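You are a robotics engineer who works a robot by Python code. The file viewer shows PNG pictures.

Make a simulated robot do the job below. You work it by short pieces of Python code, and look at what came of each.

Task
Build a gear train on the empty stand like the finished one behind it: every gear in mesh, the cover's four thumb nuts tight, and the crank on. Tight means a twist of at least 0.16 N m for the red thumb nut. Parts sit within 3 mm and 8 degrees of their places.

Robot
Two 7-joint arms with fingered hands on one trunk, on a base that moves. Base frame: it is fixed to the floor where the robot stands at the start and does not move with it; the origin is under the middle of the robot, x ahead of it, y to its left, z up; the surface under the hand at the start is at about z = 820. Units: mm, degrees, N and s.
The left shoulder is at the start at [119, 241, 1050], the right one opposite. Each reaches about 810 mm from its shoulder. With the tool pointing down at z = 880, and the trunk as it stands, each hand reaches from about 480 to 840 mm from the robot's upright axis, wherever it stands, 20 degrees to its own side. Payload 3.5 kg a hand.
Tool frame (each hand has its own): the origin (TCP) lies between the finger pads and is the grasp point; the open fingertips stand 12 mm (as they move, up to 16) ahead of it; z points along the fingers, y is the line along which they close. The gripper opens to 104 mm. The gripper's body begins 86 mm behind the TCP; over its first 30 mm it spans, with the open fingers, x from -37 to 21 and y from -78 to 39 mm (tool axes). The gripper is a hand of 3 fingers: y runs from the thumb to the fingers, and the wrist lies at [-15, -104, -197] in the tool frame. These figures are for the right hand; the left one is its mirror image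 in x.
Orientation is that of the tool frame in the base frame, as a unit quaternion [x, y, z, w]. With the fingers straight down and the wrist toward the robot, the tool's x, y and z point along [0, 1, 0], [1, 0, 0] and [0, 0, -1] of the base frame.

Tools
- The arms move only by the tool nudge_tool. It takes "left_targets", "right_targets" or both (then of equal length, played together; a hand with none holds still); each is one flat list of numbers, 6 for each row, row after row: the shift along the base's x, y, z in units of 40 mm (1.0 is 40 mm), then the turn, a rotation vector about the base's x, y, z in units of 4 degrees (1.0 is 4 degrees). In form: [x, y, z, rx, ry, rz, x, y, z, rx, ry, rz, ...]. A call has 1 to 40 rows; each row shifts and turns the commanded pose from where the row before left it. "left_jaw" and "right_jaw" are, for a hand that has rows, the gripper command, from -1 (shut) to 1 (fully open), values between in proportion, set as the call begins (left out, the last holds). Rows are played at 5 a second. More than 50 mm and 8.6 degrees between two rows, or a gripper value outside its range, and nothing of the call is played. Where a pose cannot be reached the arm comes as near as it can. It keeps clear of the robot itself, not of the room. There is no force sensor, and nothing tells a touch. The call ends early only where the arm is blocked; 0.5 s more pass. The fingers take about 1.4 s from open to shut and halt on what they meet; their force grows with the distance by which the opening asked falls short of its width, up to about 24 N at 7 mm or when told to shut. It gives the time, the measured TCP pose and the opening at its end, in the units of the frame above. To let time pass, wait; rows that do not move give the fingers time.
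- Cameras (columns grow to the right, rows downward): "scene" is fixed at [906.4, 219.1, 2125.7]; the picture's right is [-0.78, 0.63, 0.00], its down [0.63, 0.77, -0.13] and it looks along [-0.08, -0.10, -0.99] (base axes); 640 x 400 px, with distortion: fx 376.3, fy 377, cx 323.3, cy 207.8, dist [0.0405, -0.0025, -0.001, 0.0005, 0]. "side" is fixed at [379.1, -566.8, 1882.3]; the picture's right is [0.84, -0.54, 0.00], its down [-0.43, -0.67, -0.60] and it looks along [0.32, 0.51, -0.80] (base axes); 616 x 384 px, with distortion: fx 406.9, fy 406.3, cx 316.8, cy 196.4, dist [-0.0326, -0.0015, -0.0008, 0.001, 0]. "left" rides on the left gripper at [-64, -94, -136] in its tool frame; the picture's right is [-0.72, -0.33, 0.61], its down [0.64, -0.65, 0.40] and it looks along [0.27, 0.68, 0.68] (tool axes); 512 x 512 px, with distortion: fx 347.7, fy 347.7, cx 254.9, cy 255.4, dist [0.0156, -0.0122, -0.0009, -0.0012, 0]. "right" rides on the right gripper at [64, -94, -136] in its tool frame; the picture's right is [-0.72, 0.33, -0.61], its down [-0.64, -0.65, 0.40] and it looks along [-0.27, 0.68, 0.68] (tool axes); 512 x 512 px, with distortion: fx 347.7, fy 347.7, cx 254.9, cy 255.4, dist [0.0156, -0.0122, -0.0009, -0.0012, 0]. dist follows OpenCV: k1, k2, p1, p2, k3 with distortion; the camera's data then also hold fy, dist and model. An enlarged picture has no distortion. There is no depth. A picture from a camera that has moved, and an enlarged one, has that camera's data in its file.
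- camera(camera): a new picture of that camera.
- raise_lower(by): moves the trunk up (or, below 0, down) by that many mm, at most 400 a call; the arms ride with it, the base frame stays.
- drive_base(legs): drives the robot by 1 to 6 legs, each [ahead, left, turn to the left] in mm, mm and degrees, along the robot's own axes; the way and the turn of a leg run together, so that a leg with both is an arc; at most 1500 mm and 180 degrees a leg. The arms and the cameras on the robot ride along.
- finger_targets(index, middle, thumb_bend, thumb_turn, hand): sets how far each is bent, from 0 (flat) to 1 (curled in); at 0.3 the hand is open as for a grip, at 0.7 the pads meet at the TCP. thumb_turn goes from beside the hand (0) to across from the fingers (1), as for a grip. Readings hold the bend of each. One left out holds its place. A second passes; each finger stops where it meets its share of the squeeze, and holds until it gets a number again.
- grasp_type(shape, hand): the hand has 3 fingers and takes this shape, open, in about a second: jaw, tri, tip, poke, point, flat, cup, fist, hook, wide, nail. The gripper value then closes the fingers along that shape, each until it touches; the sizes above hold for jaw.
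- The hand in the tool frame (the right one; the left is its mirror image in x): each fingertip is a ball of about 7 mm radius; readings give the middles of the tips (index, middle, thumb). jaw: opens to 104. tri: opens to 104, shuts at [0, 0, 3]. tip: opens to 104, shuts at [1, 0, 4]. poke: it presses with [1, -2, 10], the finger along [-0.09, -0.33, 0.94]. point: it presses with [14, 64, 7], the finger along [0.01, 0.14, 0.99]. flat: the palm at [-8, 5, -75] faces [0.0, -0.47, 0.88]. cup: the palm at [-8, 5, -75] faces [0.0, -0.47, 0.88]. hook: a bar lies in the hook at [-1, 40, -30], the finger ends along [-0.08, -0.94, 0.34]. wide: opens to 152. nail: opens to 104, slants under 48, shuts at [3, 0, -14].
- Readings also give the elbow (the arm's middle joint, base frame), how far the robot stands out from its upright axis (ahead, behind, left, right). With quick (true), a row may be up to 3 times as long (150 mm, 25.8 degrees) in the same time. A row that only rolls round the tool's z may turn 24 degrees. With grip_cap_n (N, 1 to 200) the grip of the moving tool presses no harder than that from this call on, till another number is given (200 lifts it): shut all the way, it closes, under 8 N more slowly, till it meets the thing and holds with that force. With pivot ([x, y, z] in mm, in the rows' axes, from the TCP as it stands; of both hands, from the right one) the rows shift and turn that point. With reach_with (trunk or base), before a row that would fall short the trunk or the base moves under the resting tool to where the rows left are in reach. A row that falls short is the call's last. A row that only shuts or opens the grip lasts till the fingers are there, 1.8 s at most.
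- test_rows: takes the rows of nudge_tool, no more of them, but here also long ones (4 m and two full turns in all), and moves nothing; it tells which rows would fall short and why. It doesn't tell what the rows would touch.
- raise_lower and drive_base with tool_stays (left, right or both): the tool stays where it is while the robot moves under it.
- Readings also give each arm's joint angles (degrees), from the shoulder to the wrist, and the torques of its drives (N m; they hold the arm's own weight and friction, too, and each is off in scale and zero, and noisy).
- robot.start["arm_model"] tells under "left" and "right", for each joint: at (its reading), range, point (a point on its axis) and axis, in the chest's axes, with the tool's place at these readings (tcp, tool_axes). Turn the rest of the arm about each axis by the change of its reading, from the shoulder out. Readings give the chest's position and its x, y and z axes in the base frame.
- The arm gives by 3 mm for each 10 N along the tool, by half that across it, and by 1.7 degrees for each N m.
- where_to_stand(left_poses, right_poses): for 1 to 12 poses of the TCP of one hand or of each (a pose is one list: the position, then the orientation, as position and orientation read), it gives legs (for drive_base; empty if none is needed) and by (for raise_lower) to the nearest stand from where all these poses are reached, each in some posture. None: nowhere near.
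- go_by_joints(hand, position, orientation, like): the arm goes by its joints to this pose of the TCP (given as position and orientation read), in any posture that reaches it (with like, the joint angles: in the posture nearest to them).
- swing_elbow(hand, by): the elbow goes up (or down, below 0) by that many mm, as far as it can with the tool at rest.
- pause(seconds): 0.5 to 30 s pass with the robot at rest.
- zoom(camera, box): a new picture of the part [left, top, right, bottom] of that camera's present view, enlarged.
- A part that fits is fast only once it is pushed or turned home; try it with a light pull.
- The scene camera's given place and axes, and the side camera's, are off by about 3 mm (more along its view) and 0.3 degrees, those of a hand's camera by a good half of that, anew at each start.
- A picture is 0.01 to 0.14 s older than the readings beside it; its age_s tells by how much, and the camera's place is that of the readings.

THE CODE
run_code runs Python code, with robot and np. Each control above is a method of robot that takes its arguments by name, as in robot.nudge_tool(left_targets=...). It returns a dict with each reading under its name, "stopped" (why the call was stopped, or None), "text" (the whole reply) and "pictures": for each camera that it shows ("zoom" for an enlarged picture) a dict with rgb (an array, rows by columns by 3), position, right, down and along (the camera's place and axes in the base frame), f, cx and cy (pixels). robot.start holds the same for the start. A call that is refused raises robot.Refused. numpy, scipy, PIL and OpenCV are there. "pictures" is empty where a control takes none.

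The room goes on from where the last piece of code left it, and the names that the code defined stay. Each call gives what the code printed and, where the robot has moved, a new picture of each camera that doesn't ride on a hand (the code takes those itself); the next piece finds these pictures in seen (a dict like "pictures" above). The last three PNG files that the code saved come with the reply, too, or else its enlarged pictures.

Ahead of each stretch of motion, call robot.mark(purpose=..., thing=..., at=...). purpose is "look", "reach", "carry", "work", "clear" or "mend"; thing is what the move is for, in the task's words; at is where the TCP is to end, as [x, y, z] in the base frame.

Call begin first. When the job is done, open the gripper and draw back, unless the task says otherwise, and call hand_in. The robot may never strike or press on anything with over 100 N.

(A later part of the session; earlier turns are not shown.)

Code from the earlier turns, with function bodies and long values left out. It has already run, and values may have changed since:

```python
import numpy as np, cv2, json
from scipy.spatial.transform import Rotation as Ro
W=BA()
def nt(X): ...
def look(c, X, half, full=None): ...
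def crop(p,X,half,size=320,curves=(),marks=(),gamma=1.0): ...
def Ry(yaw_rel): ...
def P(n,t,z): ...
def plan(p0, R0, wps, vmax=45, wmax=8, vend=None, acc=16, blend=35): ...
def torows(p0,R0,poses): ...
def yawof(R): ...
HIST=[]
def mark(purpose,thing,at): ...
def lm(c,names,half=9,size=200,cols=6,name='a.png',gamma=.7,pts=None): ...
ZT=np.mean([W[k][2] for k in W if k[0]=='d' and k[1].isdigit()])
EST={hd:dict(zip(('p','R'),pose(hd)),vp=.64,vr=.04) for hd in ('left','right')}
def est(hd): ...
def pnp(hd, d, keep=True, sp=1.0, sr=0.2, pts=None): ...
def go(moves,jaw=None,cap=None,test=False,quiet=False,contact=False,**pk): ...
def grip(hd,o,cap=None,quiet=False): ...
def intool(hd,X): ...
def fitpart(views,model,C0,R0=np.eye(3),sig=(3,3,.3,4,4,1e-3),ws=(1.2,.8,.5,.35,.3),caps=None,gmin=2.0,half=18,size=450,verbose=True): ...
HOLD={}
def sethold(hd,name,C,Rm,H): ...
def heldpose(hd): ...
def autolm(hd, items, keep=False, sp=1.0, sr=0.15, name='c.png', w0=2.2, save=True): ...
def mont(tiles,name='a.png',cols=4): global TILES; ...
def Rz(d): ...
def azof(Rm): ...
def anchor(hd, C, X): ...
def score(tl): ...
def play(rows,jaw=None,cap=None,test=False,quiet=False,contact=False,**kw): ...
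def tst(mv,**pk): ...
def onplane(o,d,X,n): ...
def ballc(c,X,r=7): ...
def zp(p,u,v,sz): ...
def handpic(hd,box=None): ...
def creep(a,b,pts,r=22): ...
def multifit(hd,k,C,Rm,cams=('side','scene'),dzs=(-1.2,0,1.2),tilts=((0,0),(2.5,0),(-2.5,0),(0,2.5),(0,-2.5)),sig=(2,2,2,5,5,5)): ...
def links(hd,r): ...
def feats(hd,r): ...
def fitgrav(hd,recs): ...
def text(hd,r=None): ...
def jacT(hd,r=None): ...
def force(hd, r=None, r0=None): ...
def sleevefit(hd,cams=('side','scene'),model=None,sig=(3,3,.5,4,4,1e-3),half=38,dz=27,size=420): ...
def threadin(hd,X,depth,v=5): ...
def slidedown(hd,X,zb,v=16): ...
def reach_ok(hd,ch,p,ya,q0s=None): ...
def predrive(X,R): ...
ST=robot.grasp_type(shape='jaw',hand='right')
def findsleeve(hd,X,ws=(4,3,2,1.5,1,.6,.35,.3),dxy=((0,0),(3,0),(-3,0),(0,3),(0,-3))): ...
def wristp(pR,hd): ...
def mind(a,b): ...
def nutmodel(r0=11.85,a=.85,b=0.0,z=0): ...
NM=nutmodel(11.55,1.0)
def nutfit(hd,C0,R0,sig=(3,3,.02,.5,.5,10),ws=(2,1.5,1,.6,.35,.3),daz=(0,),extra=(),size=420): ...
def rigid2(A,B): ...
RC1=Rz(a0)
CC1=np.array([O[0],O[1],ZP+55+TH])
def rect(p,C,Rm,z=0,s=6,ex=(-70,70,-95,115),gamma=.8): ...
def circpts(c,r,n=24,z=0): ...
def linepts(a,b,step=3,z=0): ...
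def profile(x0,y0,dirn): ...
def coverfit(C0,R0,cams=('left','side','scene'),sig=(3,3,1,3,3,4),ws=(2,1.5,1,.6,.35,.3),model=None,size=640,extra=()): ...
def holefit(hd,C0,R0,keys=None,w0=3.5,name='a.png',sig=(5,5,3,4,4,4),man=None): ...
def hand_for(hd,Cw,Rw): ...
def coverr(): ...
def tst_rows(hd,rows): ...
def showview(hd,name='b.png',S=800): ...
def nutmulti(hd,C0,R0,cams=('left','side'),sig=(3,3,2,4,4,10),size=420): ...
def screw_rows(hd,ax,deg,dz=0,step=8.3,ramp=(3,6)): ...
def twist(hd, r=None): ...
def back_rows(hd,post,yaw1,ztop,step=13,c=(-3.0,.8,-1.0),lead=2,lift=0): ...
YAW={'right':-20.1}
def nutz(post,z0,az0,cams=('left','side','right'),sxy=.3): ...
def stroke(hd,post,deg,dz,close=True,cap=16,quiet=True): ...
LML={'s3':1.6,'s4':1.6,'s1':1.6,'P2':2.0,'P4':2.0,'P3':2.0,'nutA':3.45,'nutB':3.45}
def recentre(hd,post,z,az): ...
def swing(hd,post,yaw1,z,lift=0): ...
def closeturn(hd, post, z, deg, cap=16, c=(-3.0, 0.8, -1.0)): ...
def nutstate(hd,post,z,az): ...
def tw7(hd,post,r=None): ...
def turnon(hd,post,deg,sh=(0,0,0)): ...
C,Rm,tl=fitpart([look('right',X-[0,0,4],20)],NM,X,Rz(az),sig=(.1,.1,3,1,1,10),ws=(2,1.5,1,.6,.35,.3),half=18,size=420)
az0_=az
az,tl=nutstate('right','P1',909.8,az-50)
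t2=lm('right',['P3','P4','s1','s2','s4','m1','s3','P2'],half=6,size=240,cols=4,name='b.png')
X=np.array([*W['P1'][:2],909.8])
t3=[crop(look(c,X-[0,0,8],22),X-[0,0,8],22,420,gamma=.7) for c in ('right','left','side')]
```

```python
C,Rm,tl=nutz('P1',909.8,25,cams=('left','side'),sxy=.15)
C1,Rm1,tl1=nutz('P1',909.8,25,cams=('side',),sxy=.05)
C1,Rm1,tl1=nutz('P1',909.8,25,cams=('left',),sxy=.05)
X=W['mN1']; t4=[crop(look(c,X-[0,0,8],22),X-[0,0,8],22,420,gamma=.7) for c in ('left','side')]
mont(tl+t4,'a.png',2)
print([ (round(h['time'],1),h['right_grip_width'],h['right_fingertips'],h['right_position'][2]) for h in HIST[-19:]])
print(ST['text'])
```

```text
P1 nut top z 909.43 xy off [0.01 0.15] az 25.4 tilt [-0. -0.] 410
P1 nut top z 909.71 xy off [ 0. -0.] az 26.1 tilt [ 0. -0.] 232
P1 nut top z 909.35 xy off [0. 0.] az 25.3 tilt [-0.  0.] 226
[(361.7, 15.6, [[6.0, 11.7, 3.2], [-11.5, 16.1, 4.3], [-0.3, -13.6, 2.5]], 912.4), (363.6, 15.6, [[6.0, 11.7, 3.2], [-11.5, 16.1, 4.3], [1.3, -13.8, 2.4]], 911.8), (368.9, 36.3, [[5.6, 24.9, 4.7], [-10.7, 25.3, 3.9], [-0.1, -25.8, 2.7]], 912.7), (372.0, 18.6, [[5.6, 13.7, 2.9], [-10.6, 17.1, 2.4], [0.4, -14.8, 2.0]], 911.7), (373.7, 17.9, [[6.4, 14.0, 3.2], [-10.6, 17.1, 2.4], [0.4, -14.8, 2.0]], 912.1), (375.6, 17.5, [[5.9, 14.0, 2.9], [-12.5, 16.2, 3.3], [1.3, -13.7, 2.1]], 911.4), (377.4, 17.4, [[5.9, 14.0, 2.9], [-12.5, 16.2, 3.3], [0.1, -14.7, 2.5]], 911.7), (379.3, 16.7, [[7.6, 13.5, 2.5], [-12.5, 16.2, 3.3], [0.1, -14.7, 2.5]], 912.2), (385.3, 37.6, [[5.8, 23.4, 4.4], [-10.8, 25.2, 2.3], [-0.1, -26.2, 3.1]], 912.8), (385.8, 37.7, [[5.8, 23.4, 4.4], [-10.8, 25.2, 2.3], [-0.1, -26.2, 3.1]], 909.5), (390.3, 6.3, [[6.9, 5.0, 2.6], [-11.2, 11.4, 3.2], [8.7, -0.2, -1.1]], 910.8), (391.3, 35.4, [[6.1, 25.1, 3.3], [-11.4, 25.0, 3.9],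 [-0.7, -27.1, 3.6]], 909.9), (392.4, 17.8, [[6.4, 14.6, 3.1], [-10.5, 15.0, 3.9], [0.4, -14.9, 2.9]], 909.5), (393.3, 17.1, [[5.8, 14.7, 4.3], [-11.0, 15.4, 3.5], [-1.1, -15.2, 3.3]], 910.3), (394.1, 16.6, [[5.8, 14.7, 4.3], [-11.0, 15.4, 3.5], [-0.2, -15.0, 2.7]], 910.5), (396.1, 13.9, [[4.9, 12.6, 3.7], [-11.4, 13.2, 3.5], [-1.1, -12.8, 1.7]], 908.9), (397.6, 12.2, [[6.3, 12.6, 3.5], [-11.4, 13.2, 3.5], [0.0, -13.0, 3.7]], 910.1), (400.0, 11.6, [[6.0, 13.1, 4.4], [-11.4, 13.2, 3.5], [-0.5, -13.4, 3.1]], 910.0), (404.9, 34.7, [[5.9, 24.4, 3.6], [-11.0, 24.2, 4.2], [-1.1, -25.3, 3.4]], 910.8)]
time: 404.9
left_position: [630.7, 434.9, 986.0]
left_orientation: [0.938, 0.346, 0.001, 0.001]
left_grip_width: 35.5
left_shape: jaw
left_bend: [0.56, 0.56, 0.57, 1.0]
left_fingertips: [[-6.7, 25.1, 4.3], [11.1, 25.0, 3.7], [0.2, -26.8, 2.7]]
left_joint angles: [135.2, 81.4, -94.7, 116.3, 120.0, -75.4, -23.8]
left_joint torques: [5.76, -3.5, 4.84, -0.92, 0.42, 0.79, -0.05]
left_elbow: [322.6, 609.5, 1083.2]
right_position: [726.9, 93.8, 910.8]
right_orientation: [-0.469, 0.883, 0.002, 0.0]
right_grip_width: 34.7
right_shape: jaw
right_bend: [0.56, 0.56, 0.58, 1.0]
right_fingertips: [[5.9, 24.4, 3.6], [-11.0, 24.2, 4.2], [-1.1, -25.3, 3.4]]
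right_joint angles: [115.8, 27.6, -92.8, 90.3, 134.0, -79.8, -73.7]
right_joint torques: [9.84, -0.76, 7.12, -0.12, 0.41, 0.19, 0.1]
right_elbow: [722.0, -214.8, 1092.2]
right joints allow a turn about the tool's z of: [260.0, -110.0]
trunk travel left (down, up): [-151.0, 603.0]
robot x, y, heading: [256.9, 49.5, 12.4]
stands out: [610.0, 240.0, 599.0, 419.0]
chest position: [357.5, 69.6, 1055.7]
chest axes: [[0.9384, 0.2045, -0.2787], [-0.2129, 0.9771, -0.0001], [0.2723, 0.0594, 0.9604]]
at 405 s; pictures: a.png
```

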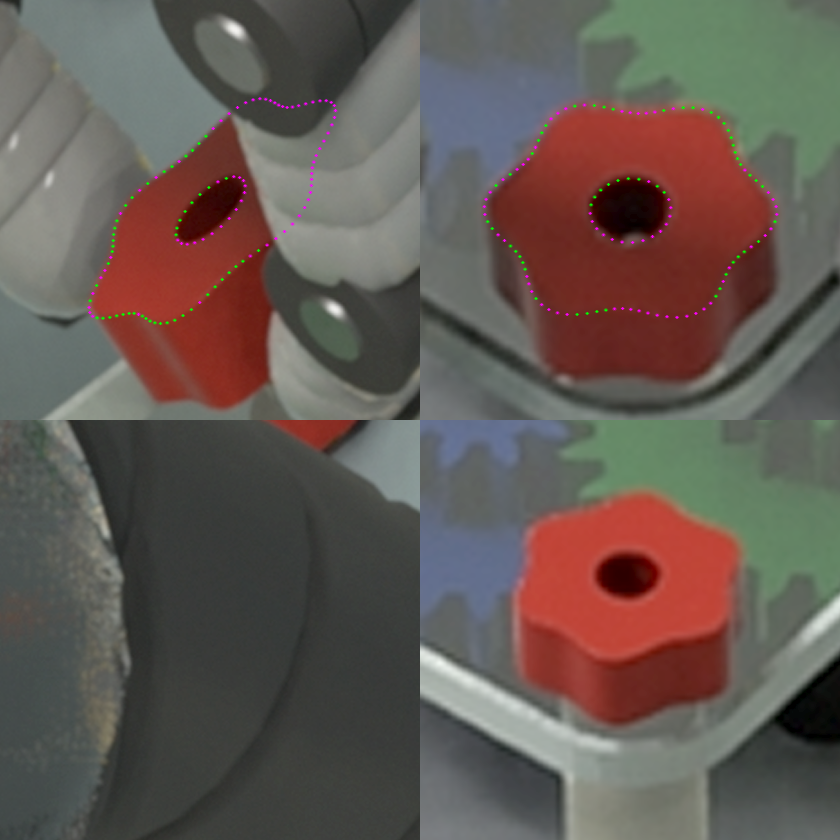

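```python
for h in HIST[-45:]:
    R_=Ro.from_quat(h['right_orientation']).as_matrix(); p_=np.array(h['right_position'])
    c_=R_.T@(np.array([*W['P1'][:2],910])-p_)
    print(round(h['time'],1),'yaw %.0f'%yawof(R_),'z',p_[2],'axis in tool',c_[:2].round(1),'open',h['right_grip_width'],h['right_fingertips'],h['right_bend'],twist('right',h))
```

```text
272.6 yaw -7 z 832.8 axis in tool [381.6 -25. ] open 17.3 [[7.2, 13.1, 3.7], [-10.5, 15.3, 4.3], [-0.3, -16.6, 3.1]] [0.65, 0.64, 0.63, 1.0] [ 1.07  0.89 -0.44  0.06]
277.9 yaw 100 z 952.2 axis in tool [ 22.8 172.8] open 17.3 [[5.8, 13.4, 4.0], [-10.5, 15.3, 4.3], [-1.1, -16.8, 2.6]] [0.65, 0.64, 0.62, 1.0] [ 0.08  0.12  0.13 -0.04]
279.3 yaw 100 z 952.2 axis in tool [ 23.6 172.9] open 17.5 [[5.6, 13.6, 3.8], [-11.2, 15.4, 3.4], [-0.5, -16.9, 3.1]] [0.65, 0.64, 0.62, 1.0] [-0.05  0.72 -0.6   0.01]
280.6 yaw 100 z 952.2 axis in tool [ 23.6 172.9] open 17.4 [[5.8, 13.4, 3.8], [-11.2, 15.4, 3.4], [-0.5, -16.9, 3.1]] [0.65, 0.64, 0.62, 1.0] [ 0.01  0.5  -0.26  0.02]
281.8 yaw 100 z 952.2 axis in tool [ 23.6 172.9] open 17.4 [[5.8, 13.4, 3.8], [-11.2, 15.4, 3.4], [-0.5, -16.9, 3.1]] [0.65, 0.64, 0.62, 1.0] [-0.09  0.97 -1.08  0.01]
286.2 yaw 100 z 951.8 axis in tool [ 23.8 172.7] open 17.4 [[5.8, 13.4, 3.8], [-11.2, 15.4, 3.4], [-1.0, -17.3, 1.7]] [0.65, 0.64, 0.62, 1.0] [-0.06  1.03 -0.8   0.01]
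287.5 yaw 100 z 951.7 axis in tool [ 23.  172.8] open 17.5 [[5.8, 13.4, 3.8], [-11.2, 15.4, 3.4], [-1.0, -17.3, 1.7]] [0.65, 0.64, 0.62, 1.0] [-0.01  0.61 -0.52  0.01]
289.0 yaw 100 z 951.8 axis in tool [ 23.8 172.8] open 17.2 [[6.1, 14.0, 3.9], [-10.7, 15.5, 5.0], [-1.0, -17.3, 1.7]] [0.65, 0.63, 0.62, 1.0] [-0.05  0.79 -0.59  0.01]
289.9 yaw 100 z 951.7 axis in tool [ 23.8 172.8] open 17.2 [[6.1, 14.0, 3.9], [-10.7, 15.5, 5.0], [-1.0, -17.3, 1.7]] [0.65, 0.63, 0.62, 1.0] [-0.11  0.64 -0.27  0.01]
291.5 yaw 100 z 951.7 axis in tool [ 23.8 172.8] open 17.2 [[6.1, 14.0, 3.9], [-10.7, 15.5, 5.0], [-1.0, -17.3, 1.7]] [0.65, 0.63, 0.62, 1.0] [-0.08  0.63 -0.36  0.  ]
296.2 yaw 160 z 920.6 axis in tool [-2.8 -2. ] open 16.3 [[7.6, 13.8, 3.9], [-11.6, 14.5, 3.8], [0.3, -17.3, 2.9]] [0.64, 0.64, 0.63, 1.0] [-0.18  0.15  0.02  0.01]
297.3 yaw 160 z 920.4 axis in tool [-4.3  0.8] open 16.3 [[7.6, 13.8, 3.9], [-11.6, 14.5, 3.8], [0.3, -17.3, 2.9]] [0.64, 0.64, 0.63, 1.0] [-0.76  0.04 -0.59  0.04]
298.5 yaw 160 z 914.3 axis in tool [-4.  -0.2] open 16.6 [[6.2, 14.1, 3.9], [-11.6, 14.5, 3.8], [0.3, -17.3, 2.9]] [0.64, 0.64, 0.63, 1.0] [ 0.76  1.46 -0.3  -0.05]
299.4 yaw 160 z 913.7 axis in tool [-3.5  0.3] open 17.2 [[5.6, 13.0, 3.9], [-11.6, 14.5, 3.8], [-1.1, -16.9, 3.4]] [0.66, 0.64, 0.63, 1.0] [-0.53  1.01 -4.28 -0.02]
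304.6 yaw -20 z 913.5 axis in tool [-5.  -0.1] open 17.9 [[6.0, 14.4, 4.2], [-9.7, 15.7, 4.8], [0.4, -16.2, 2.0]] [0.65, 0.63, 0.62, 1.0] [-1.31 -3.42 -0.84 -0.02]
306.0 yaw -50 z 913.1 axis in tool [-4.5 -0.2] open 18.1 [[6.0, 14.4, 4.2], [-9.7, 15.7, 4.8], [0.4, -16.2, 2.0]] [0.65, 0.63, 0.62, 1.0] [-2.77 -1.84 -1.75  0.  ]
312.0 yaw -170 z 913.1 axis in tool [-1.2  0.8] open 34.7 [[5.6, 25.5, 3.7], [-11.2, 25.0, 3.6], [0.2, -25.8, 3.9]] [0.56, 0.56, 0.57, 1.0] [-0.4  -0.18 -0.76 -0.02]
319.8 yaw -50 z 912.9 axis in tool [-2.4  2.4] open 17.5 [[7.0, 15.4, 3.9], [-10.3, 16.4, 3.2], [-0.4, -14.9, 3.1]] [0.64, 0.64, 0.64, 1.0] [-1.8  -3.38  3.34 -0.07]
326.0 yaw -170 z 912.0 axis in tool [-1.  -0.4] open 35.4 [[5.7, 25.6, 4.6], [-10.6, 25.5, 4.6], [-0.4, -25.1, 3.1]] [0.56, 0.56, 0.56, 1.0] [-0.22 -0.18  1.07 -0.04]
333.2 yaw -50 z 912.2 axis in tool [-5.3  1.7] open 16.9 [[6.1, 13.0, 3.3], [-11.2, 16.3, 4.5], [-0.5, -14.3, 1.6]] [0.66, 0.63, 0.63, 1.0] [-1.05 -5.47  4.25 -0.07]
339.3 yaw -170 z 913.2 axis in tool [-3.2  0.1] open 36.3 [[6.0, 24.8, 3.7], [-11.2, 25.2, 4.9], [0.7, -26.4, 3.3]] [0.56, 0.56, 0.56, 1.0] [-0.24  0.08  0.04 -0.05]
347.1 yaw -50 z 913.5 axis in tool [-2.3  0. ] open 15.0 [[7.0, 12.4, 3.2], [-12.5, 13.3, 3.9], [1.2, -16.7, 2.2]] [0.66, 0.64, 0.63, 1.0] [ 0.74 -5.48  1.87 -0.07]
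353.1 yaw -170 z 912.6 axis in tool [-4.3  1.2] open 36.0 [[5.8, 24.4, 4.0], [-11.5, 25.4, 4.0], [0.3, -25.8, 3.4]] [0.57, 0.56, 0.56, 1.0] [-0.93  0.19  0.23  0.05]
356.5 yaw 110 z 912.0 axis in tool [-3.8  0.6] open 16.3 [[5.1, 11.2, 3.3], [-12.8, 15.7, 4.3], [-0.1, -15.1, 1.9]] [0.67, 0.64, 0.63, 1.0] [ 4.76  3.49  3.16 -0.11]
358.3 yaw 70 z 911.3 axis in tool [-5.2  0.9] open 15.6 [[6.3, 10.6, 3.6], [-11.0, 15.9, 4.3], [-0.6, -14.7, 2.1]] [0.68, 0.63, 0.63, 1.0] [ 3.92  0.68  3.61 -0.06]
359.9 yaw 40 z 910.3 axis in tool [-6.3  1.8] open 15.6 [[6.0, 11.7, 3.2], [-11.3, 17.0, 4.2], [-0.8, -14.0, 1.5]] [0.68, 0.63, 0.63, 1.0] [ 2.77 -4.22  4.84 -0.08]
361.7 yaw 0 z 912.4 axis in tool [-5.3  1.5] open 15.6 [[6.0, 11.7, 3.2], [-11.5, 16.1, 4.3], [-0.3, -13.6, 2.5]] [0.68, 0.63, 0.63, 1.0] [ 1.28 -9.67  6.33 -0.11]
363.6 yaw -45 z 911.8 axis in tool [-5.6  1. ] open 15.6 [[6.0, 11.7, 3.2], [-11.5, 16.1, 4.3], [1.3, -13.8, 2.4]] [0.67, 0.63, 0.63, 1.0] [-3.33 -2.6   0.63 -0.02]
368.9 yaw 156 z 912.7 axis in tool [-2.9  0.7] open 36.3 [[5.6, 24.9, 4.7], [-10.7, 25.3, 3.9], [-0.1, -25.8, 2.7]] [0.56, 0.56, 0.57, 1.0] [ 0.19 -0.62  0.81  0.08]
372.0 yaw 96 z 911.7 axis in tool [-4.9  0.8] open 18.6 [[5.6, 13.7, 2.9], [-10.6, 17.1, 2.4], [0.4, -14.8, 2.0]] [0.66, 0.63, 0.63, 1.0] [-0.99  3.12  1.3   0.04]
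373.7 yaw 71 z 912.1 axis in tool [-4.3  2.1] open 17.9 [[6.4, 14.0, 3.2], [-10.6, 17.1, 2.4], [0.4, -14.8, 2.0]] [0.65, 0.63, 0.63, 1.0] [2.41 0.21 2.48 0.  ]
375.6 yaw 31 z 911.4 axis in tool [-2.1  2. ] open 17.5 [[5.9, 14.0, 2.9], [-12.5, 16.2, 3.3], [1.3, -13.7, 2.1]] [0.65, 0.64, 0.63, 1.0] [ 2.81 -2.81  5.83 -0.04]
377.4 yaw -9 z 911.7 axis in tool [-2.7  1.7] open 17.4 [[5.9, 14.0, 2.9], [-12.5, 16.2, 3.3], [0.1, -14.7, 2.5]] [0.66, 0.64, 0.63, 1.0] [ 3.59 -2.36  4.09 -0.07]
379.3 yaw -49 z 912.2 axis in tool [-3.1  1.2] open 16.7 [[7.6, 13.5, 2.5], [-12.5, 16.2, 3.3], [0.1, -14.7, 2.5]] [0.66, 0.64, 0.63, 1.0] [ 1.72 -4.2   5.66 -0.03]
385.3 yaw -172 z 912.8 axis in tool [-4.1  0.3] open 37.6 [[5.8, 23.4, 4.4], [-10.8, 25.2, 2.3], [-0.1, -26.2, 3.1]] [0.57, 0.56, 0.55, 1.0] [-0.63  0.16 -0.95 -0.06]
385.8 yaw -172 z 909.5 axis in tool [-2.3  0.2] open 37.7 [[5.8, 23.4, 4.4], [-10.8, 25.2, 2.3], [-0.1, -26.2, 3.1]] [0.57, 0.56, 0.55, 1.0] [-0.23  0.14  0.1  -0.02]
390.3 yaw 89 z 910.8 axis in tool [-6.3 -2.5] open 6.3 [[6.9, 5.0, 2.6], [-11.2, 11.4, 3.2], [8.7, -0.2, -1.1]] [0.71, 0.67, 0.75, 0.98] [11.97 -2.67  1.37 -0.12]
391.3 yaw 88 z 909.9 axis in tool [-1.1  0.7] open 35.4 [[6.1, 25.1, 3.3], [-11.4, 25.0, 3.9], [-0.7, -27.1, 3.6]] [0.56, 0.56, 0.56, 1.0] [-0.24  0.58 -0.78  0.05]
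392.4 yaw 88 z 909.5 axis in tool [-1.3  1.2] open 17.8 [[6.4, 14.6, 3.1], [-10.5, 15.0, 3.9], [0.4, -14.9, 2.9]] [0.64, 0.64, 0.64, 1.0] [-0.17  2.11  0.2   0.02]
393.3 yaw 80 z 910.3 axis in tool [-2.4  1.7] open 17.1 [[5.8, 14.7, 4.3], [-11.0, 15.4, 3.5], [-1.1, -15.2, 3.3]] [0.65, 0.63, 0.64, 1.0] [-0.23  2.49 -0.52  0.04]
394.1 yaw 72 z 910.5 axis in tool [-2.2  1.9] open 16.6 [[5.8, 14.7, 4.3], [-11.0, 15.4, 3.5], [-0.2, -15.0, 2.7]] [0.64, 0.63, 0.64, 1.0] [ 0.39  3.55 -2.17 -0.08]
396.1 yaw 32 z 908.9 axis in tool [-1.8  2.8] open 13.9 [[4.9, 12.6, 3.7], [-11.4, 13.2, 3.5], [-1.1, -12.8, 1.7]] [0.67, 0.65, 0.65, 1.0] [ 2.46  0.31 -0.75  0.  ]
397.6 yaw 12 z 910.1 axis in tool [-2.5  1.1] open 12.2 [[6.3, 12.6, 3.5], [-11.4, 13.2, 3.5], [0.0, -13.0, 3.7]] [0.67, 0.66, 0.66, 1.0] [ 3.35  2.01 -2.29  0.02]
400.0 yaw -38 z 910.0 axis in tool [-3.9  1.7] open 11.6 [[6.0, 13.1, 4.4], [-11.4, 13.2, 3.5], [-0.5, -13.4, 3.1]] [0.65, 0.65, 0.65, 1.0] [ 0.67  0.73 -4.77 -0.03]
404.9 yaw 126 z 910.8 axis in tool [-2.2 -0.5] open 34.7 [[5.9, 24.4, 3.6], [-11.0, 24.2, 4.2], [-1.1, -25.3, 3.4]] [0.56, 0.56, 0.58, 1.0] [-0.4   0.33 -0.6  -0.02]
at 405 s; pictures: none, as the robot has not moved
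```

```python
az,tl=recentre('right','P1',909.55,25.4)
def firm(hd,post,z,deg,cmd=10,cap=20,c=(-2.2,1.2,0.0)):
    p,R=est(hd); a=np.array([*W[post][:2],z])-R@np.array(c); pre=torows(p,R,[(a,R)]*4)
    EST[hd]['p']=a; rows=screw_rows(hd,W[post],-deg,-deg/360,ramp=(3,5)); EST[hd]['p']=p
    play({hd:list(pre)+list(rows)},{hd:cmd},cap,contact=True,quiet=True); YAW[hd]-=deg
    print('yaw',round(YAW[hd],1),'open',ST[hd+'_grip_width'],'ext',text(hd),'F,Mz',twist(hd),ST[hd+'_fingertips'])
mark('work','thumb nut',est('right')[0])
az0_=az
firm('right','P1',909.55,40)
az,tl=nutstate('right','P1',909.55,az-30)
print('turned',(az0_-az+10)%60-10)
mont(tl,'a.png',1)
```

```text
nut score 447 C [727.96  94.79 909.55] in tool [-2.1   0.8   0.02] axis in tool [ 0.01  0.01 -1.  ] az 24.8
anchor right [0.63 0.55 0.  ]
yaw 85.3 open 14.5 ext [ 1.58  0.68  0.96 -2.39 -0.18  0.76  0.05] F,Mz [ 3.36  1.28  2.85 -0.22] [[6.1, 12.2, 3.3], [-10.8, 14.7, 3.5], [-2.5, -12.8, 1.9]]
nut score 279 C [729.51  96.56 909.55] in tool [-3.42  2.12 -0.11] axis in tool [ 0.    0.01 -1.  ] az 2.6
   nut az 2.6, relative to hand 17.0
turned 22.17711081477364
at 408 s; pictures: scene, side, a.png
```

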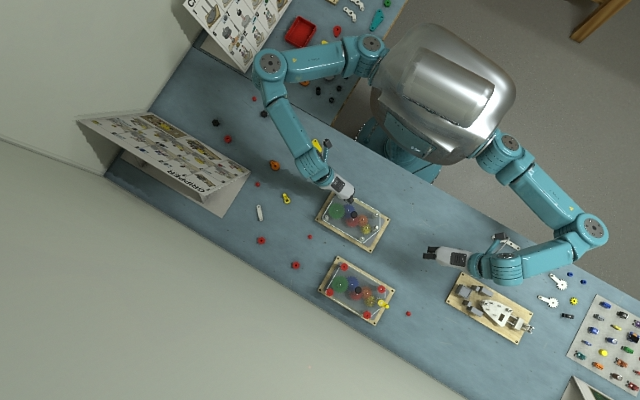

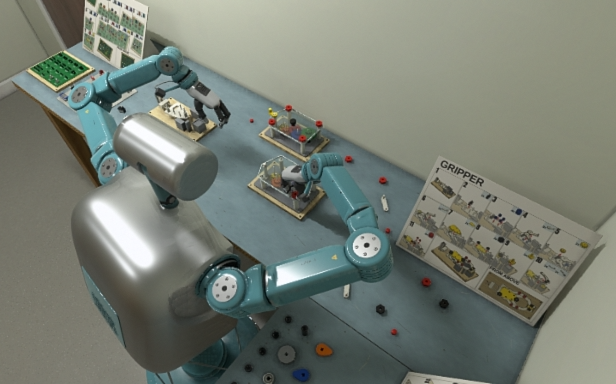

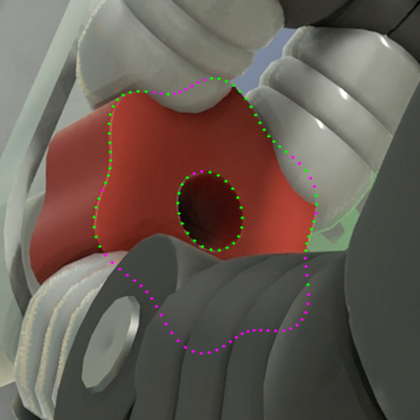

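```python
p,R=est('right'); az0_=az
turnon('right','P1',35,sh=R@np.array([-1.0,.7,0]))
az,tl=nutstate('right','P1',909.55,az-20)
print('turned',(az0_-az+10)%60-10)
mont(tl,'a.png',1)
```

```text
yaw 50.3 open 14.4 ext [ 2.18  0.43 -0.09 -4.07 -0.85 -0.14 -0.03] F,Mz [ 7.3   0.94  1.36 -0.22] [[5.8, 10.2, 1.4], [-12.0, 13.8, 2.3], [4.6, -13.0, 2.0]]
nut score 138 C [731.88  95.62 909.55] in tool [-4.8  1.4 -0.2] axis in tool [ 0.  0. -1.] az -21.4
   nut az -21.4, relative to hand 28.0
turned 24.030233536441855
at 410 s; pictures: scene, side, a.png
```

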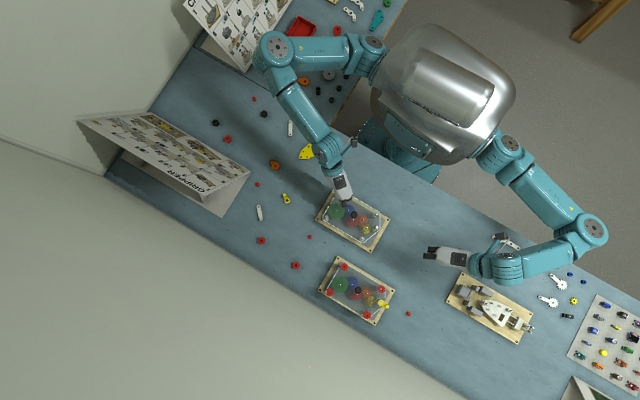

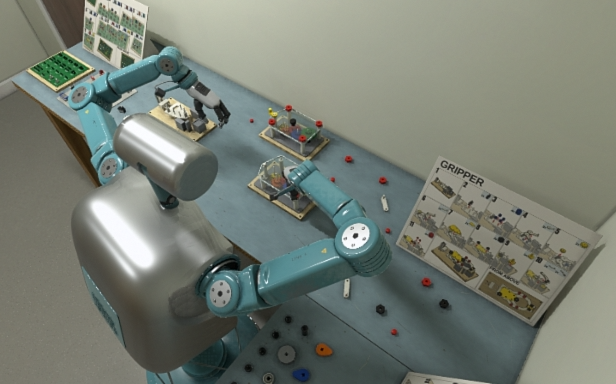

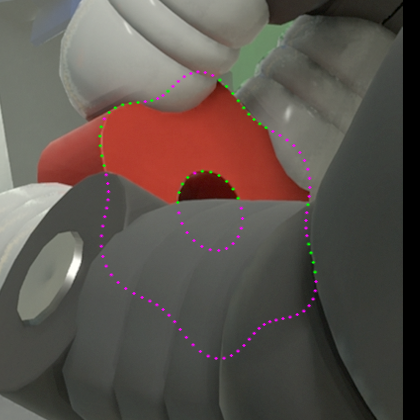

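```python
for k in ['s1','s2','s3','s4','m1','m2','m3','mN1','mN2','mN3','mN4','mSq','mK','mKnob','knob','cW','cP3','cP4','cP2','nutA','nutB','nutC','nutD','N1','P1','white','shaft','crankH','crankK']: print(k,W[k],nt(W[k])[:2].round(1))
print(CC1,RC1)
```

```text
s1 [723.87  64.72 832.82] [ 701.5 -189.8]
s2 [838.26 106.82 832.84] [ 823.4 -189.9]
s3 [651.3  261.76 832.86] [701.6  20.1]
s4 [765.73 304.   832.79] [823.6  20.2]
m1 [866.69 255.8  832.77] [901.7 -60. ]
m2 [981.15 298.07 833.  ] [1023.7  -60. ]
m3 [794.03 452.79 832.81] [901.7 150. ]
mN1 [871.25 286.32 910.59] [916.5 -32.9]
mN2 [957.69 318.22 910.31] [1008.6  -32.9]
mN3 [824.32 413.88 910.82] [916.6 103. ]
mN4 [910.51 445.65 910.82] [1008.5  103. ]
mSq [852.02 445.38 907.32] [953.5 122.9]
mK [845.95 463.78 918.96] [954.2 142.3]
mKnob [883.67 368.57 918.7 ] [956.6  39.9]
knob [628.86 354.04 845.88] [712.5 114.5]
cW [549.83 328.23 824.97] [629.4 117.6]
cP3 [579.35 298.62 825.03] [646.9  79.6]
cP4 [554.3  386.61 826.32] [653.8 170.9]
cP2 [684.91 424.26 824.84] [789.4 161. ]
nutA [993.07 183.07 832.55] [ 995.1 -172. ]
nutB [1033.15   43.01  832.47] [ 984.2 -317.2]
nutC [ 842.42 -271.17  832.54] [ 696.5 -546. ]
nutD [ 905.59 -314.37  832.51] [ 740.8 -608.4]
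N1 [728.59  95.34 909.72] [ 716.6 -162.7]
P1 [728.59  95.34 902.69] [ 716.6 -162.7]
white [709.54 254.64 876.56] [753.8  -6.7]
shaft [937.39  82.05 888.68] [ 907.9 -247.5]
crankH [879.12 -10.84 827.43] [ 821.  -314.5]
crankK [874.77 -29.33 840.67] [ 810.5 -330.3]
[748.32 175.05 898.03] [[ 0.94 -0.34  0.  ]
 [ 0.34  0.94  0.  ]
 [ 0.    0.    1.  ]]
at 410 s; pictures: none, as the robot has not moved
```

```python
grip('right',30,quiet=True)
az,tl=recentre('right','P1',909.4,az)
az0_=az
firm('right','P1',909.4,45,cmd=8,cap=24,c=(-1.0,1.2,0.0))
az,t2=nutstate('right','P1',909.4,az-25)
print('turned',(az0_-az+10)%60-10)
mont(tl+t2,'a.png',2)
```

```text
nut score 417 C [728.4   95.39 909.4 ] in tool [-1.38  0.16 -0.34] axis in tool [-0.  0. -1.] az -21.1
anchor right [ 0.19 -0.05  0.  ]
yaw 5.3 open 15.5 ext [ 3.08  1.2  -0.78 -2.04 -0.32 -1.66  0.14] F,Mz [ 3.29 -5.53  6.09 -0.38] [[6.9, 12.3, 2.5], [-11.1, 17.4, 2.2], [-2.4, -13.2, 1.8]]
nut score 280 C [731.18  93.29 909.4 ] in tool [-3.97  2.65 -0.12] axis in tool [-0.    0.02 -1.  ] az -31.4
   nut az -31.4, relative to hand 3.0
turned 10.25367651531501
at 414 s; pictures: scene, side, a.png
```

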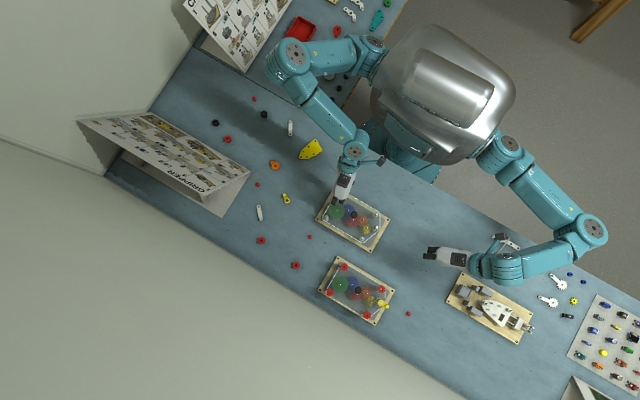

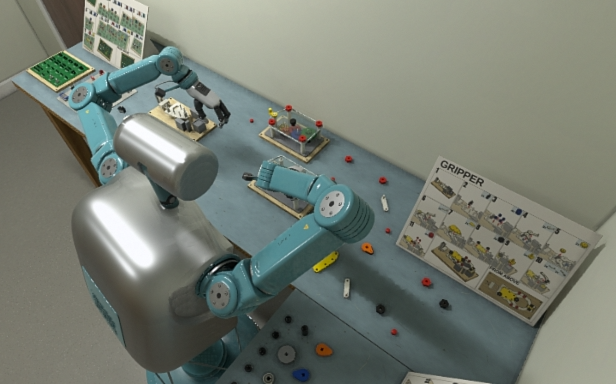

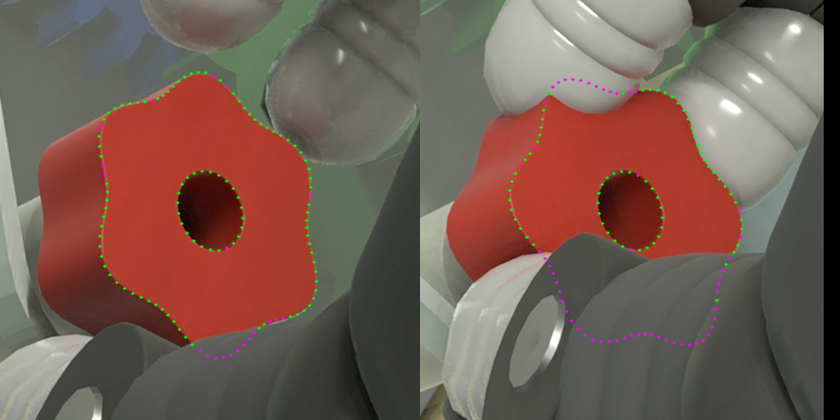

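```python
p,R=est('right'); az0_=az
turnon('right','P1',24,sh=R@np.array([-1.2,1.0,0]))
az,tl=nutstate('right','P1',909.3,az-10)
print('turned',(az0_-az+10)%60-10)
mont(tl,'a.png',1)
```

```text
yaw -18.7 open 9.5 ext [-0.07  0.88 -3.36  3.64  1.45 -2.88 -0.44] F,Mz [ -3.23 -14.91   2.45  -0.07] [[5.7, 7.9, 2.0], [-10.8, 13.5, 4.5], [10.4, 4.4, -3.8]]
nut score 60 C [727.01  96.82 909.3 ] in tool [ 1.21 -1.73 -0.1 ] axis in tool [-0.  0. -1.] az -27.5
   nut az -27.5, relative to hand -29.1
turned -3.9014847699922512
at 416 s; pictures: scene, side, a.png
```

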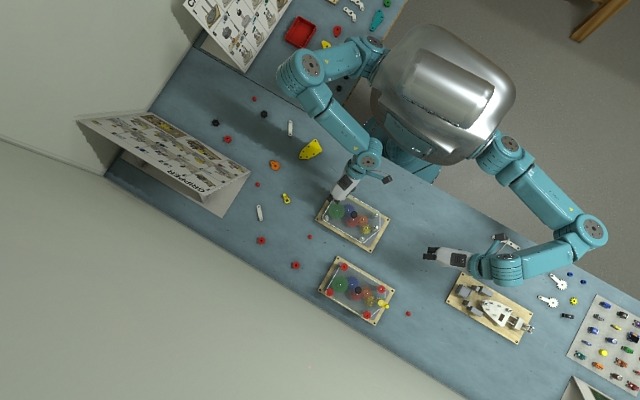

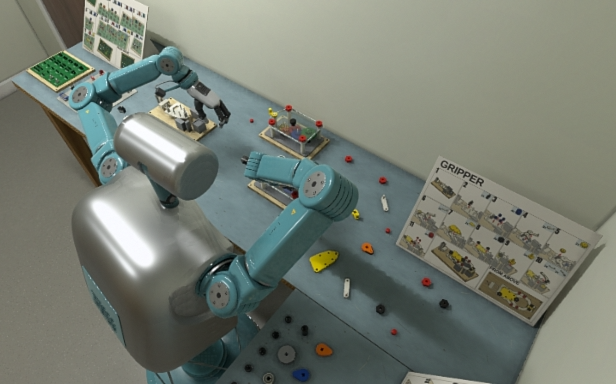

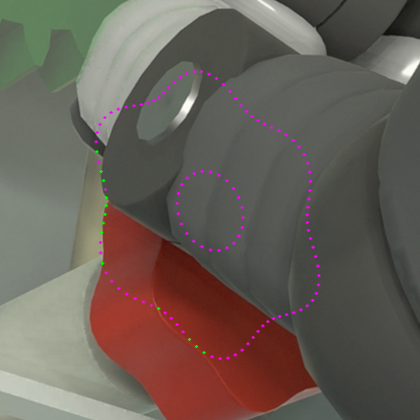

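```python
mark('clear','thumb nut',est('right')[0])
grip('right',40,quiet=True)
print(ST['right_fingertips'],twist('right'))
az,tl=recentre('right','P1',909.3,az0_-5)
print('turned',(az0_-az+10)%60-10)
autolm('left',LML,w0=3.5)
C,Rm,t2=nutz('P1',909.4,az,cams=('left','side'),sxy=.15)
mont(tl+t2,'a.png',3)
```

```text
[[6.6, 27.9, 3.8], [-10.9, 26.3, 3.7], [-0.5, -27.9, 2.5]] [ 0.1  -0.22  0.41  0.03]
nut score 423 C [729.14  95.24 909.3 ] in tool [-0.56  0.45  0.06] axis in tool [-0.  0. -1.] az -38.4
anchor right [-0.55  0.1   0.  ]
turned 7.046481786039351
pnp left shift [ 0.07 -0.2   0.04  0.02  0.04  0.01] sd [0.16 0.18 0.26 0.04 0.03 0.02] res mm 0.44 -> p [629.44 434.18 983.59] yaw -69.74 tilt 0.20
P1 nut top z 909.45 xy off [0.07 0.25] az 21.5 tilt [ 0. -0.] 581
at 417 s; pictures: scene, side, c.png, a.png
```

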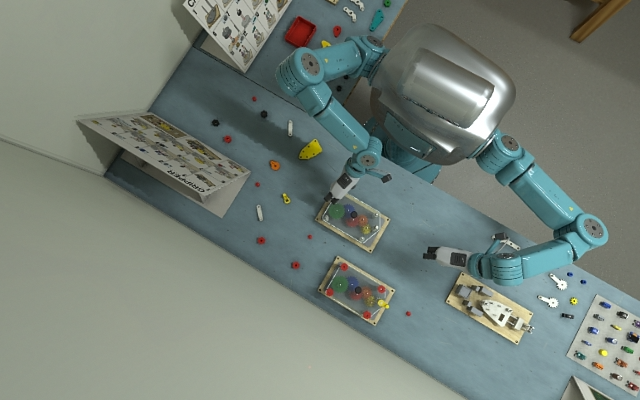

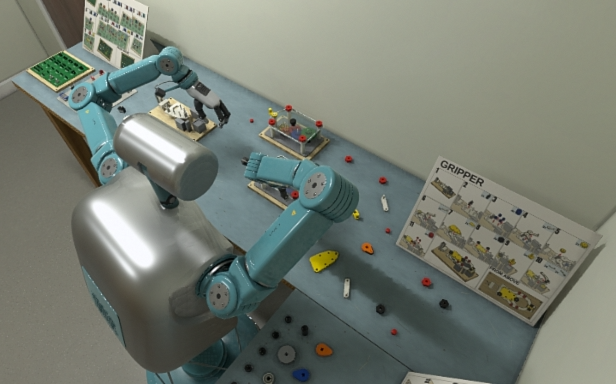

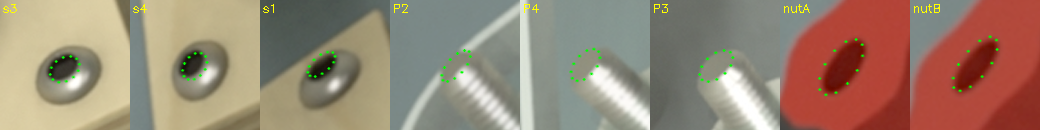

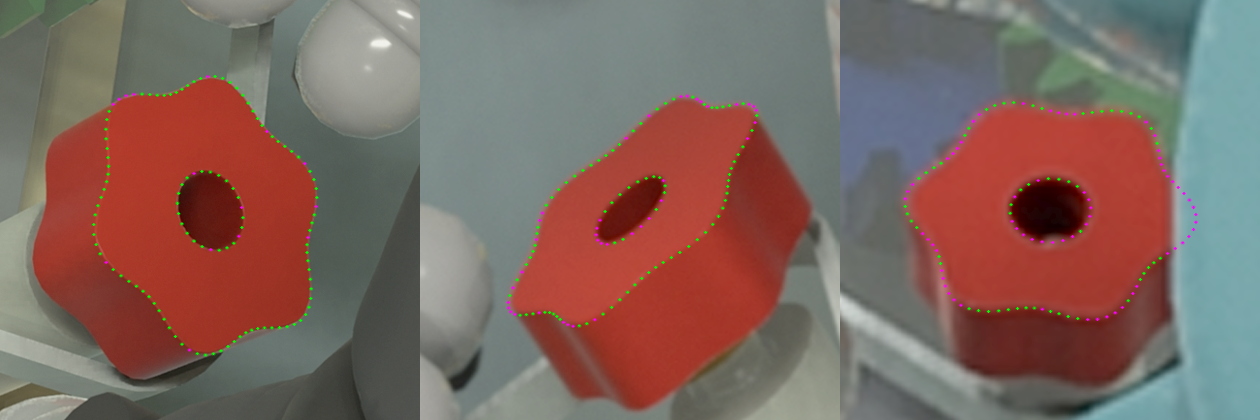

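```python
AZ={'P1':21.5}
out=[]
for k in ['nutD','nutB','nutA']:
    X=W[k]; vs=[look(c,X-[0,0,4],20) for c in ('side','scene')]; res=[]
    for a in (0,15,30,45):
        C,Rm,tl=fitpart(vs,NM,X,Rz(a),sig=(2,2,.1,.1,.1,10),ws=(1.5,1,.6,.35,.3),half=18,size=300,gmin=1.2,verbose=False); res.append((sum(score([t]) for t in tl),C,Rm,tl))
    s,C,Rm,tl=max(res,key=lambda a:a[0]); print(k,X,C-X,s,azof(Rm)%60); AZ[k]=azof(Rm)%60; out+=tl+[crop(look('side',X,120),X,120,300)]
mont(out,'a.png',3)
for k in W:
    if k[0] in 'db' and k!='blue': print(k,nt(W[k]).round(),end='; ')
```

```text
nutD [ 905.59 -314.37  832.51] [ 0.35 -0.05 -0.63] 510 12.786455518235531
nutB [1033.15   43.01  832.47] [ 0.1  -0.1  -0.56] 446 39.29301149802387
nutA [993.07 183.07 832.55] [ 0.4   0.03 -0.6 ] 432 33.210421133721496
d1 [ 879. -126.  819.]; d2 [ 647. -132.  819.]; d3 [1052. -226.  819.]; d4 [1018. -369.  819.]; d5 [ 938. -254.  819.]; bn1 [ 713. -677.  833.]; d6 [ 604. -735.  819.]; d7 [ 681. -633.  819.]; d8 [693. 218. 819.]; d9 [826. 103. 819.]; d10 [926. 355. 819.]; d11 [878. 430. 819.]; d12 [970. 498. 819.];
at 417 s; pictures: a.png
```

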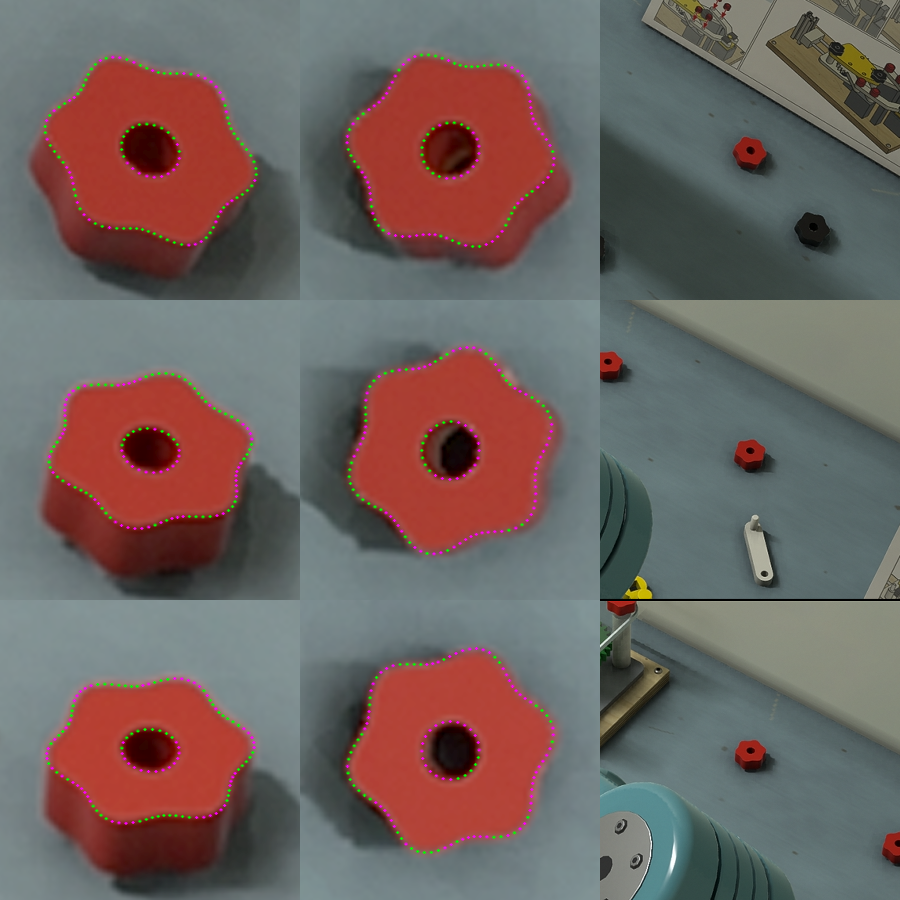

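```python
def above(k,yaw,h=30,c=(-2.3,1.3)):
    R=Ry(yaw); return np.array([*W[k][:2],ZT+12.3+h])-R@np.array([c[0],c[1],0]),R
p,R=est('right'); a,Ra=above('nutD',-7.5)
wps=[(p+[0,0,32],R,25),(P(728,-420,942),Ra),(a+[0,0,12],Ra),(a,Ra,20)]
print(tst({'right':wps}))
mark('reach','thumb nut',a-[0,0,30])
go({'right':wps},{'right':40}); YAW['right']=-7.5
C,Rm,tl=nutfit('right',W['nutD'],Rz(AZ['nutD']),ws=(3,2,1.5,1,.6,.35,.3))
mont(tl,'a.png',1)
```

```text
ok
right t=420.6 est [ 904.08 -312.95  862.04] nt [ 739.88 -606.53] yaw -7.6 reading-pred [ 0.39 -0.59  2.37] [-0.27  0.21 -0.25] open 40.2 tips [[6.6, 27.9, 3.8], [-10.9, 26.3, 3.7], [-0.5, -27.9, 2.5]] 
   q [135.7, 84.8, -119.7, 98.2, 83.1, -53.7, 15.5] tau [5.49, -7.88, 7.84, 0.29, -0.03, 0.82, 0.08] elbow [ 356. -603. 1064.] 
nut score 359 C [ 905.72 -313.16  832.51] in tool [-0.51  1.61 29.53] axis in tool [-0. -0. -1.] az 12.5
at 421 s; pictures: scene, side, a.png
```

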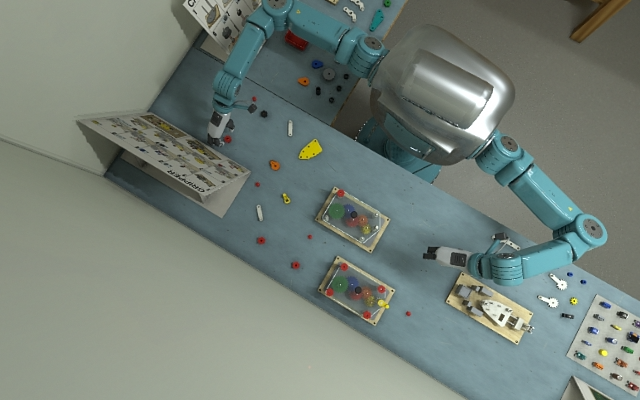

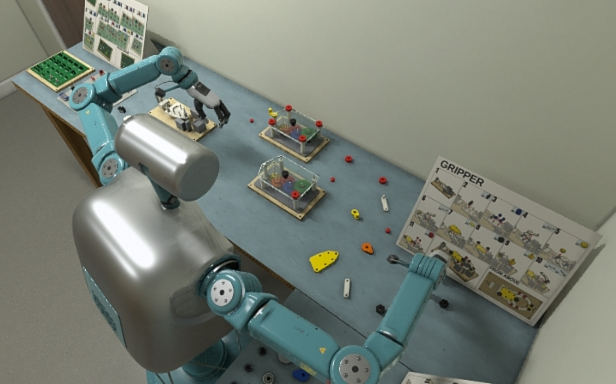

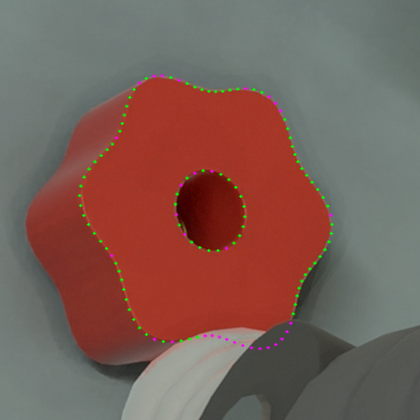

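```python
def downgrab(k,C,yaw):
    anchor('right',C,W[k]); a,Ra=above(k,yaw,0,(-2.3,1.5))
    mark('reach','thumb nut',a)
    go({'right':[(a,Ra,12)]},quiet=True)
    C2,R2,t1=nutfit('right',W[k],Rz(AZ[k]))
    d=intool('right',C2)-[-2.3,1.5,0]; d[2]=0; sh=est('right')[1]@d
    if np.linalg.norm(d)>1.5: print('off',d); return None,None,t1
    play({'right':[np.r_[sh/40,0,0,0]]+[np.zeros(6)]*3},{'right':10},12)
    C3,R3,t2=nutfit('right',C2,R2,sig=(3,3,.02,2,2,10))
    return C3,R3,t1+t2
C3,R3,tl=downgrab('nutD',C,-7.5)
mont(tl,'a.png',2)
```

```text
anchor right [-0.13 -1.21  0.  ]
nut score 415 C [ 905.05 -314.5   832.51] in tool [-2.64  0.28 -1.3 ] axis in tool [-0.    0.02 -1.  ] az 12.1
right t=423.0 est [ 902.9  -312.32  831.35] nt [ 738.99 -605.53] yaw -7.3 reading-pred [-1.07  1.99  1.88] [ 0.04 -0.08  0.22] open 18.2 tips [[6.3, 14.8, 4.2], [-11.2, 15.8, 4.1], [-0.2, -15.8, 3.2]] 
   q [131.7, 85.1, -121.0, 98.8, 81.4, -48.1, 16.5] tau [5.41, -7.57, 7.95, 0.2, 0.02, 0.73, 0.06] elbow [ 355. -602. 1055.] 
nut score 304 C [ 904.57 -315.52  832.51] in tool [-3.5   0.91 -1.17] axis in tool [-0.02  0.02 -1.  ] az 13.1
at 423 s; pictures: scene, side, a.png
```

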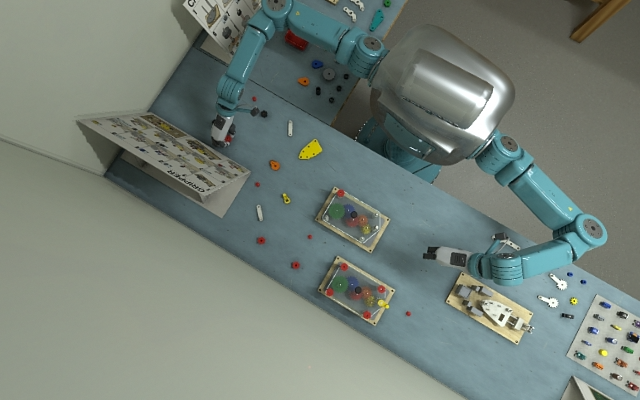

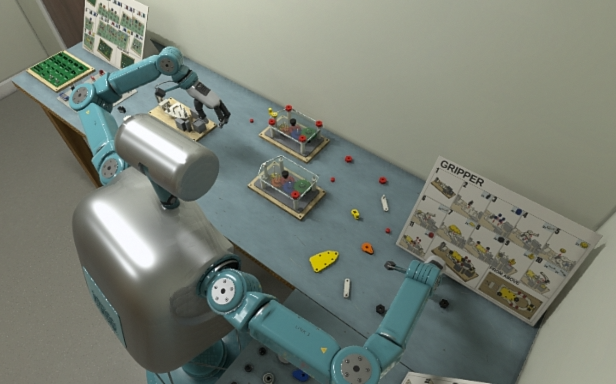

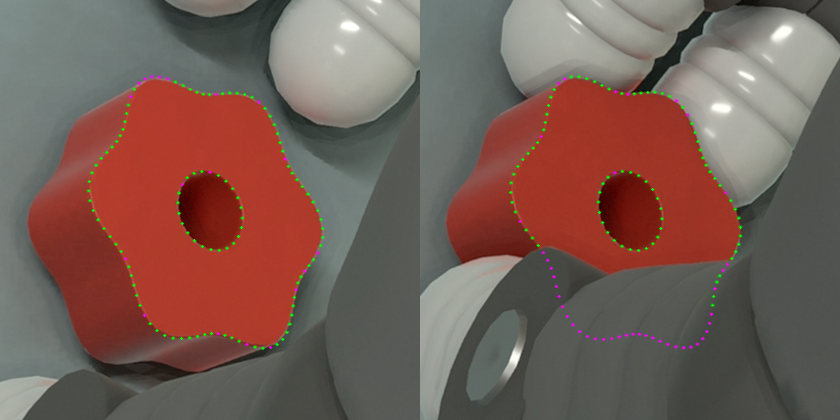

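```python
sethold('right','nut',C3,R3,13.2)
def overpost(post,yaw,ztop):
    R=Ry(yaw); return np.array([*W[post][:2],ztop])-R@HOLD['right']['c'],R
p,R=est('right')
def way(y): return [(p+[0,0,30],R,20),(P(725,-560,905),Ry(0)),(P(740,-400,945),Ry(.45*y)),(P(795,-225,938),Ry(.9*y)),(*overpost('P2',y,921),25)]
for y in (140,150,160,170,180):
    print(y,tst({'right':way(y)}),len(plan(p,R,way(y))))
def rangetest(wps,y0,y1):
    p,R=est('right'); ps=plan(p,R,wps,vmax=140,wmax=24,acc=200); a=ps[-1][0]-[0,0,10]
    ps+= [(a,Ry(y)) for y in np.linspace(y0,y1,int(abs(y1-y0)/20)+2)]
    return len(ps),tst_rows('right',torows(p,R,ps))
for y1 in (-60,-90,-110,-125): print(y1,rangetest(way(150),150,y1))
```

```text
in tool: top [-3.5   0.91 -1.17] bottom [-3.21  0.61 12.02]
140 ok 24
150 ok 26
160 right hand would fall short: row 27 (row 27: joint 5, 6 at its end (1 is at the shoulder); short by 5.0 mm and 1.0 degrees; another posture of the arm reaches the last pose; with reach_with the robot looks for  27
170 right hand would fall short: row 26, 27, 28 (row 26: joint 5, 6 at its end (1 is at the shoulder); short by 7.0 mm and 2.0 degrees; no clear posture reaches the last pose from here; it does with the base 100.0  28
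180 right hand would fall short: row 27, 28, 29, 30 (row 27: joint 5, 6 at its end (1 is at the shoulder); short by 10.0 mm and 3.0 degrees; no clear posture reaches the last pose from here; it does with the base 1 30
-60 (24, 'ok')
-90 (26, 'ok')
-110 (27, 'ok')
-125 (27, 'ok')
at 423 s; pictures: scene, side
```

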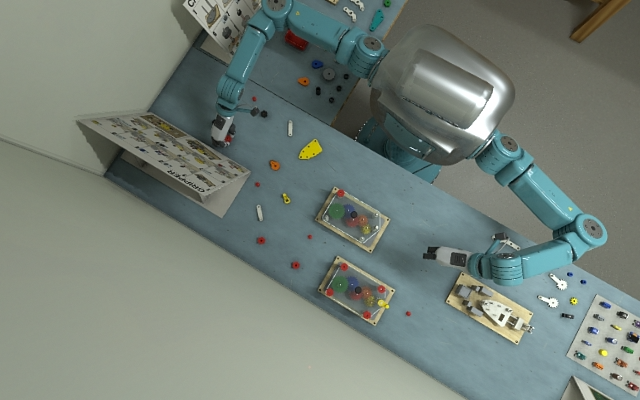

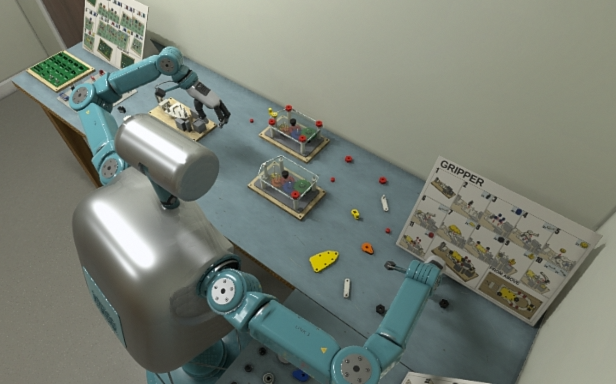

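```python
wps=way(145); mark('carry','thumb nut',wps[-1][0]-[0,0,7])
go({'right':wps}); YAW['right']=145
autolm('left',LML if False else {k:v for k,v in LML.items() if k!='P2'},w0=3.5)
t2=lm('right',['P2','P3','P4','s1','s2','s4','m1','s3'],half=6,size=240,cols=4,name='b.png')
Ch,Rh=heldpose('right')[:2]
C,Rm,tl=nutmulti('right',Ch,Rh)
mont(tl,'a.png',3); mont(t2,'b.png',4)
```

```text
right t=428.5 est [815.07 123.31 919.69] nt [ 807.37 -166.43] yaw 145.0 reading-pred [0.18 0.34 0.87] [ 0.32 -0.04 -0.04] open 17.0 tips [[6.8, 14.1, 3.7], [-11.2, 15.8, 4.1], [-0.2, -15.8, 3.2]] 
   q [115.6, 1.3, -97.7, 37.6, 136.3, -108.1, -110.4] tau [11.71, 0.86, 4.5, -0.41, 0.4, -0.19, 0.12] elbow [ 642. -317. 1100.] 
pnp left shift [-0.23 -0.05 -0.05 -0.01 -0.07 -0.  ] sd [0.15 0.19 0.29 0.04 0.03 0.02] res mm 0.69 -> p [629.21 434.14 983.53] yaw -69.75 tilt 0.27
nut score 328 C [815.27 127.02 920.87] in tool [-3.64  0.76 -1.17] axis in tool [-0.    0.03 -1.  ] az 164.9
fit C [815.02 127.31 920.43] shift [-0.25  0.29 -0.44] rot [0.08 0.62 0.39] axis [-0.01  0.    1.  ] sd [0.13 0.12 0.14 0.81 1.22 1.15] inliers [(76, 120, 0.073), (13, 120, 0.103), (5, 120, 0.127)]
  in tool [-3.85  1.07 -0.73] bottom [815.21 127.25 907.23] az 165.3
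at 428 s; pictures: scene, side, c.png, a.png, b.png
```

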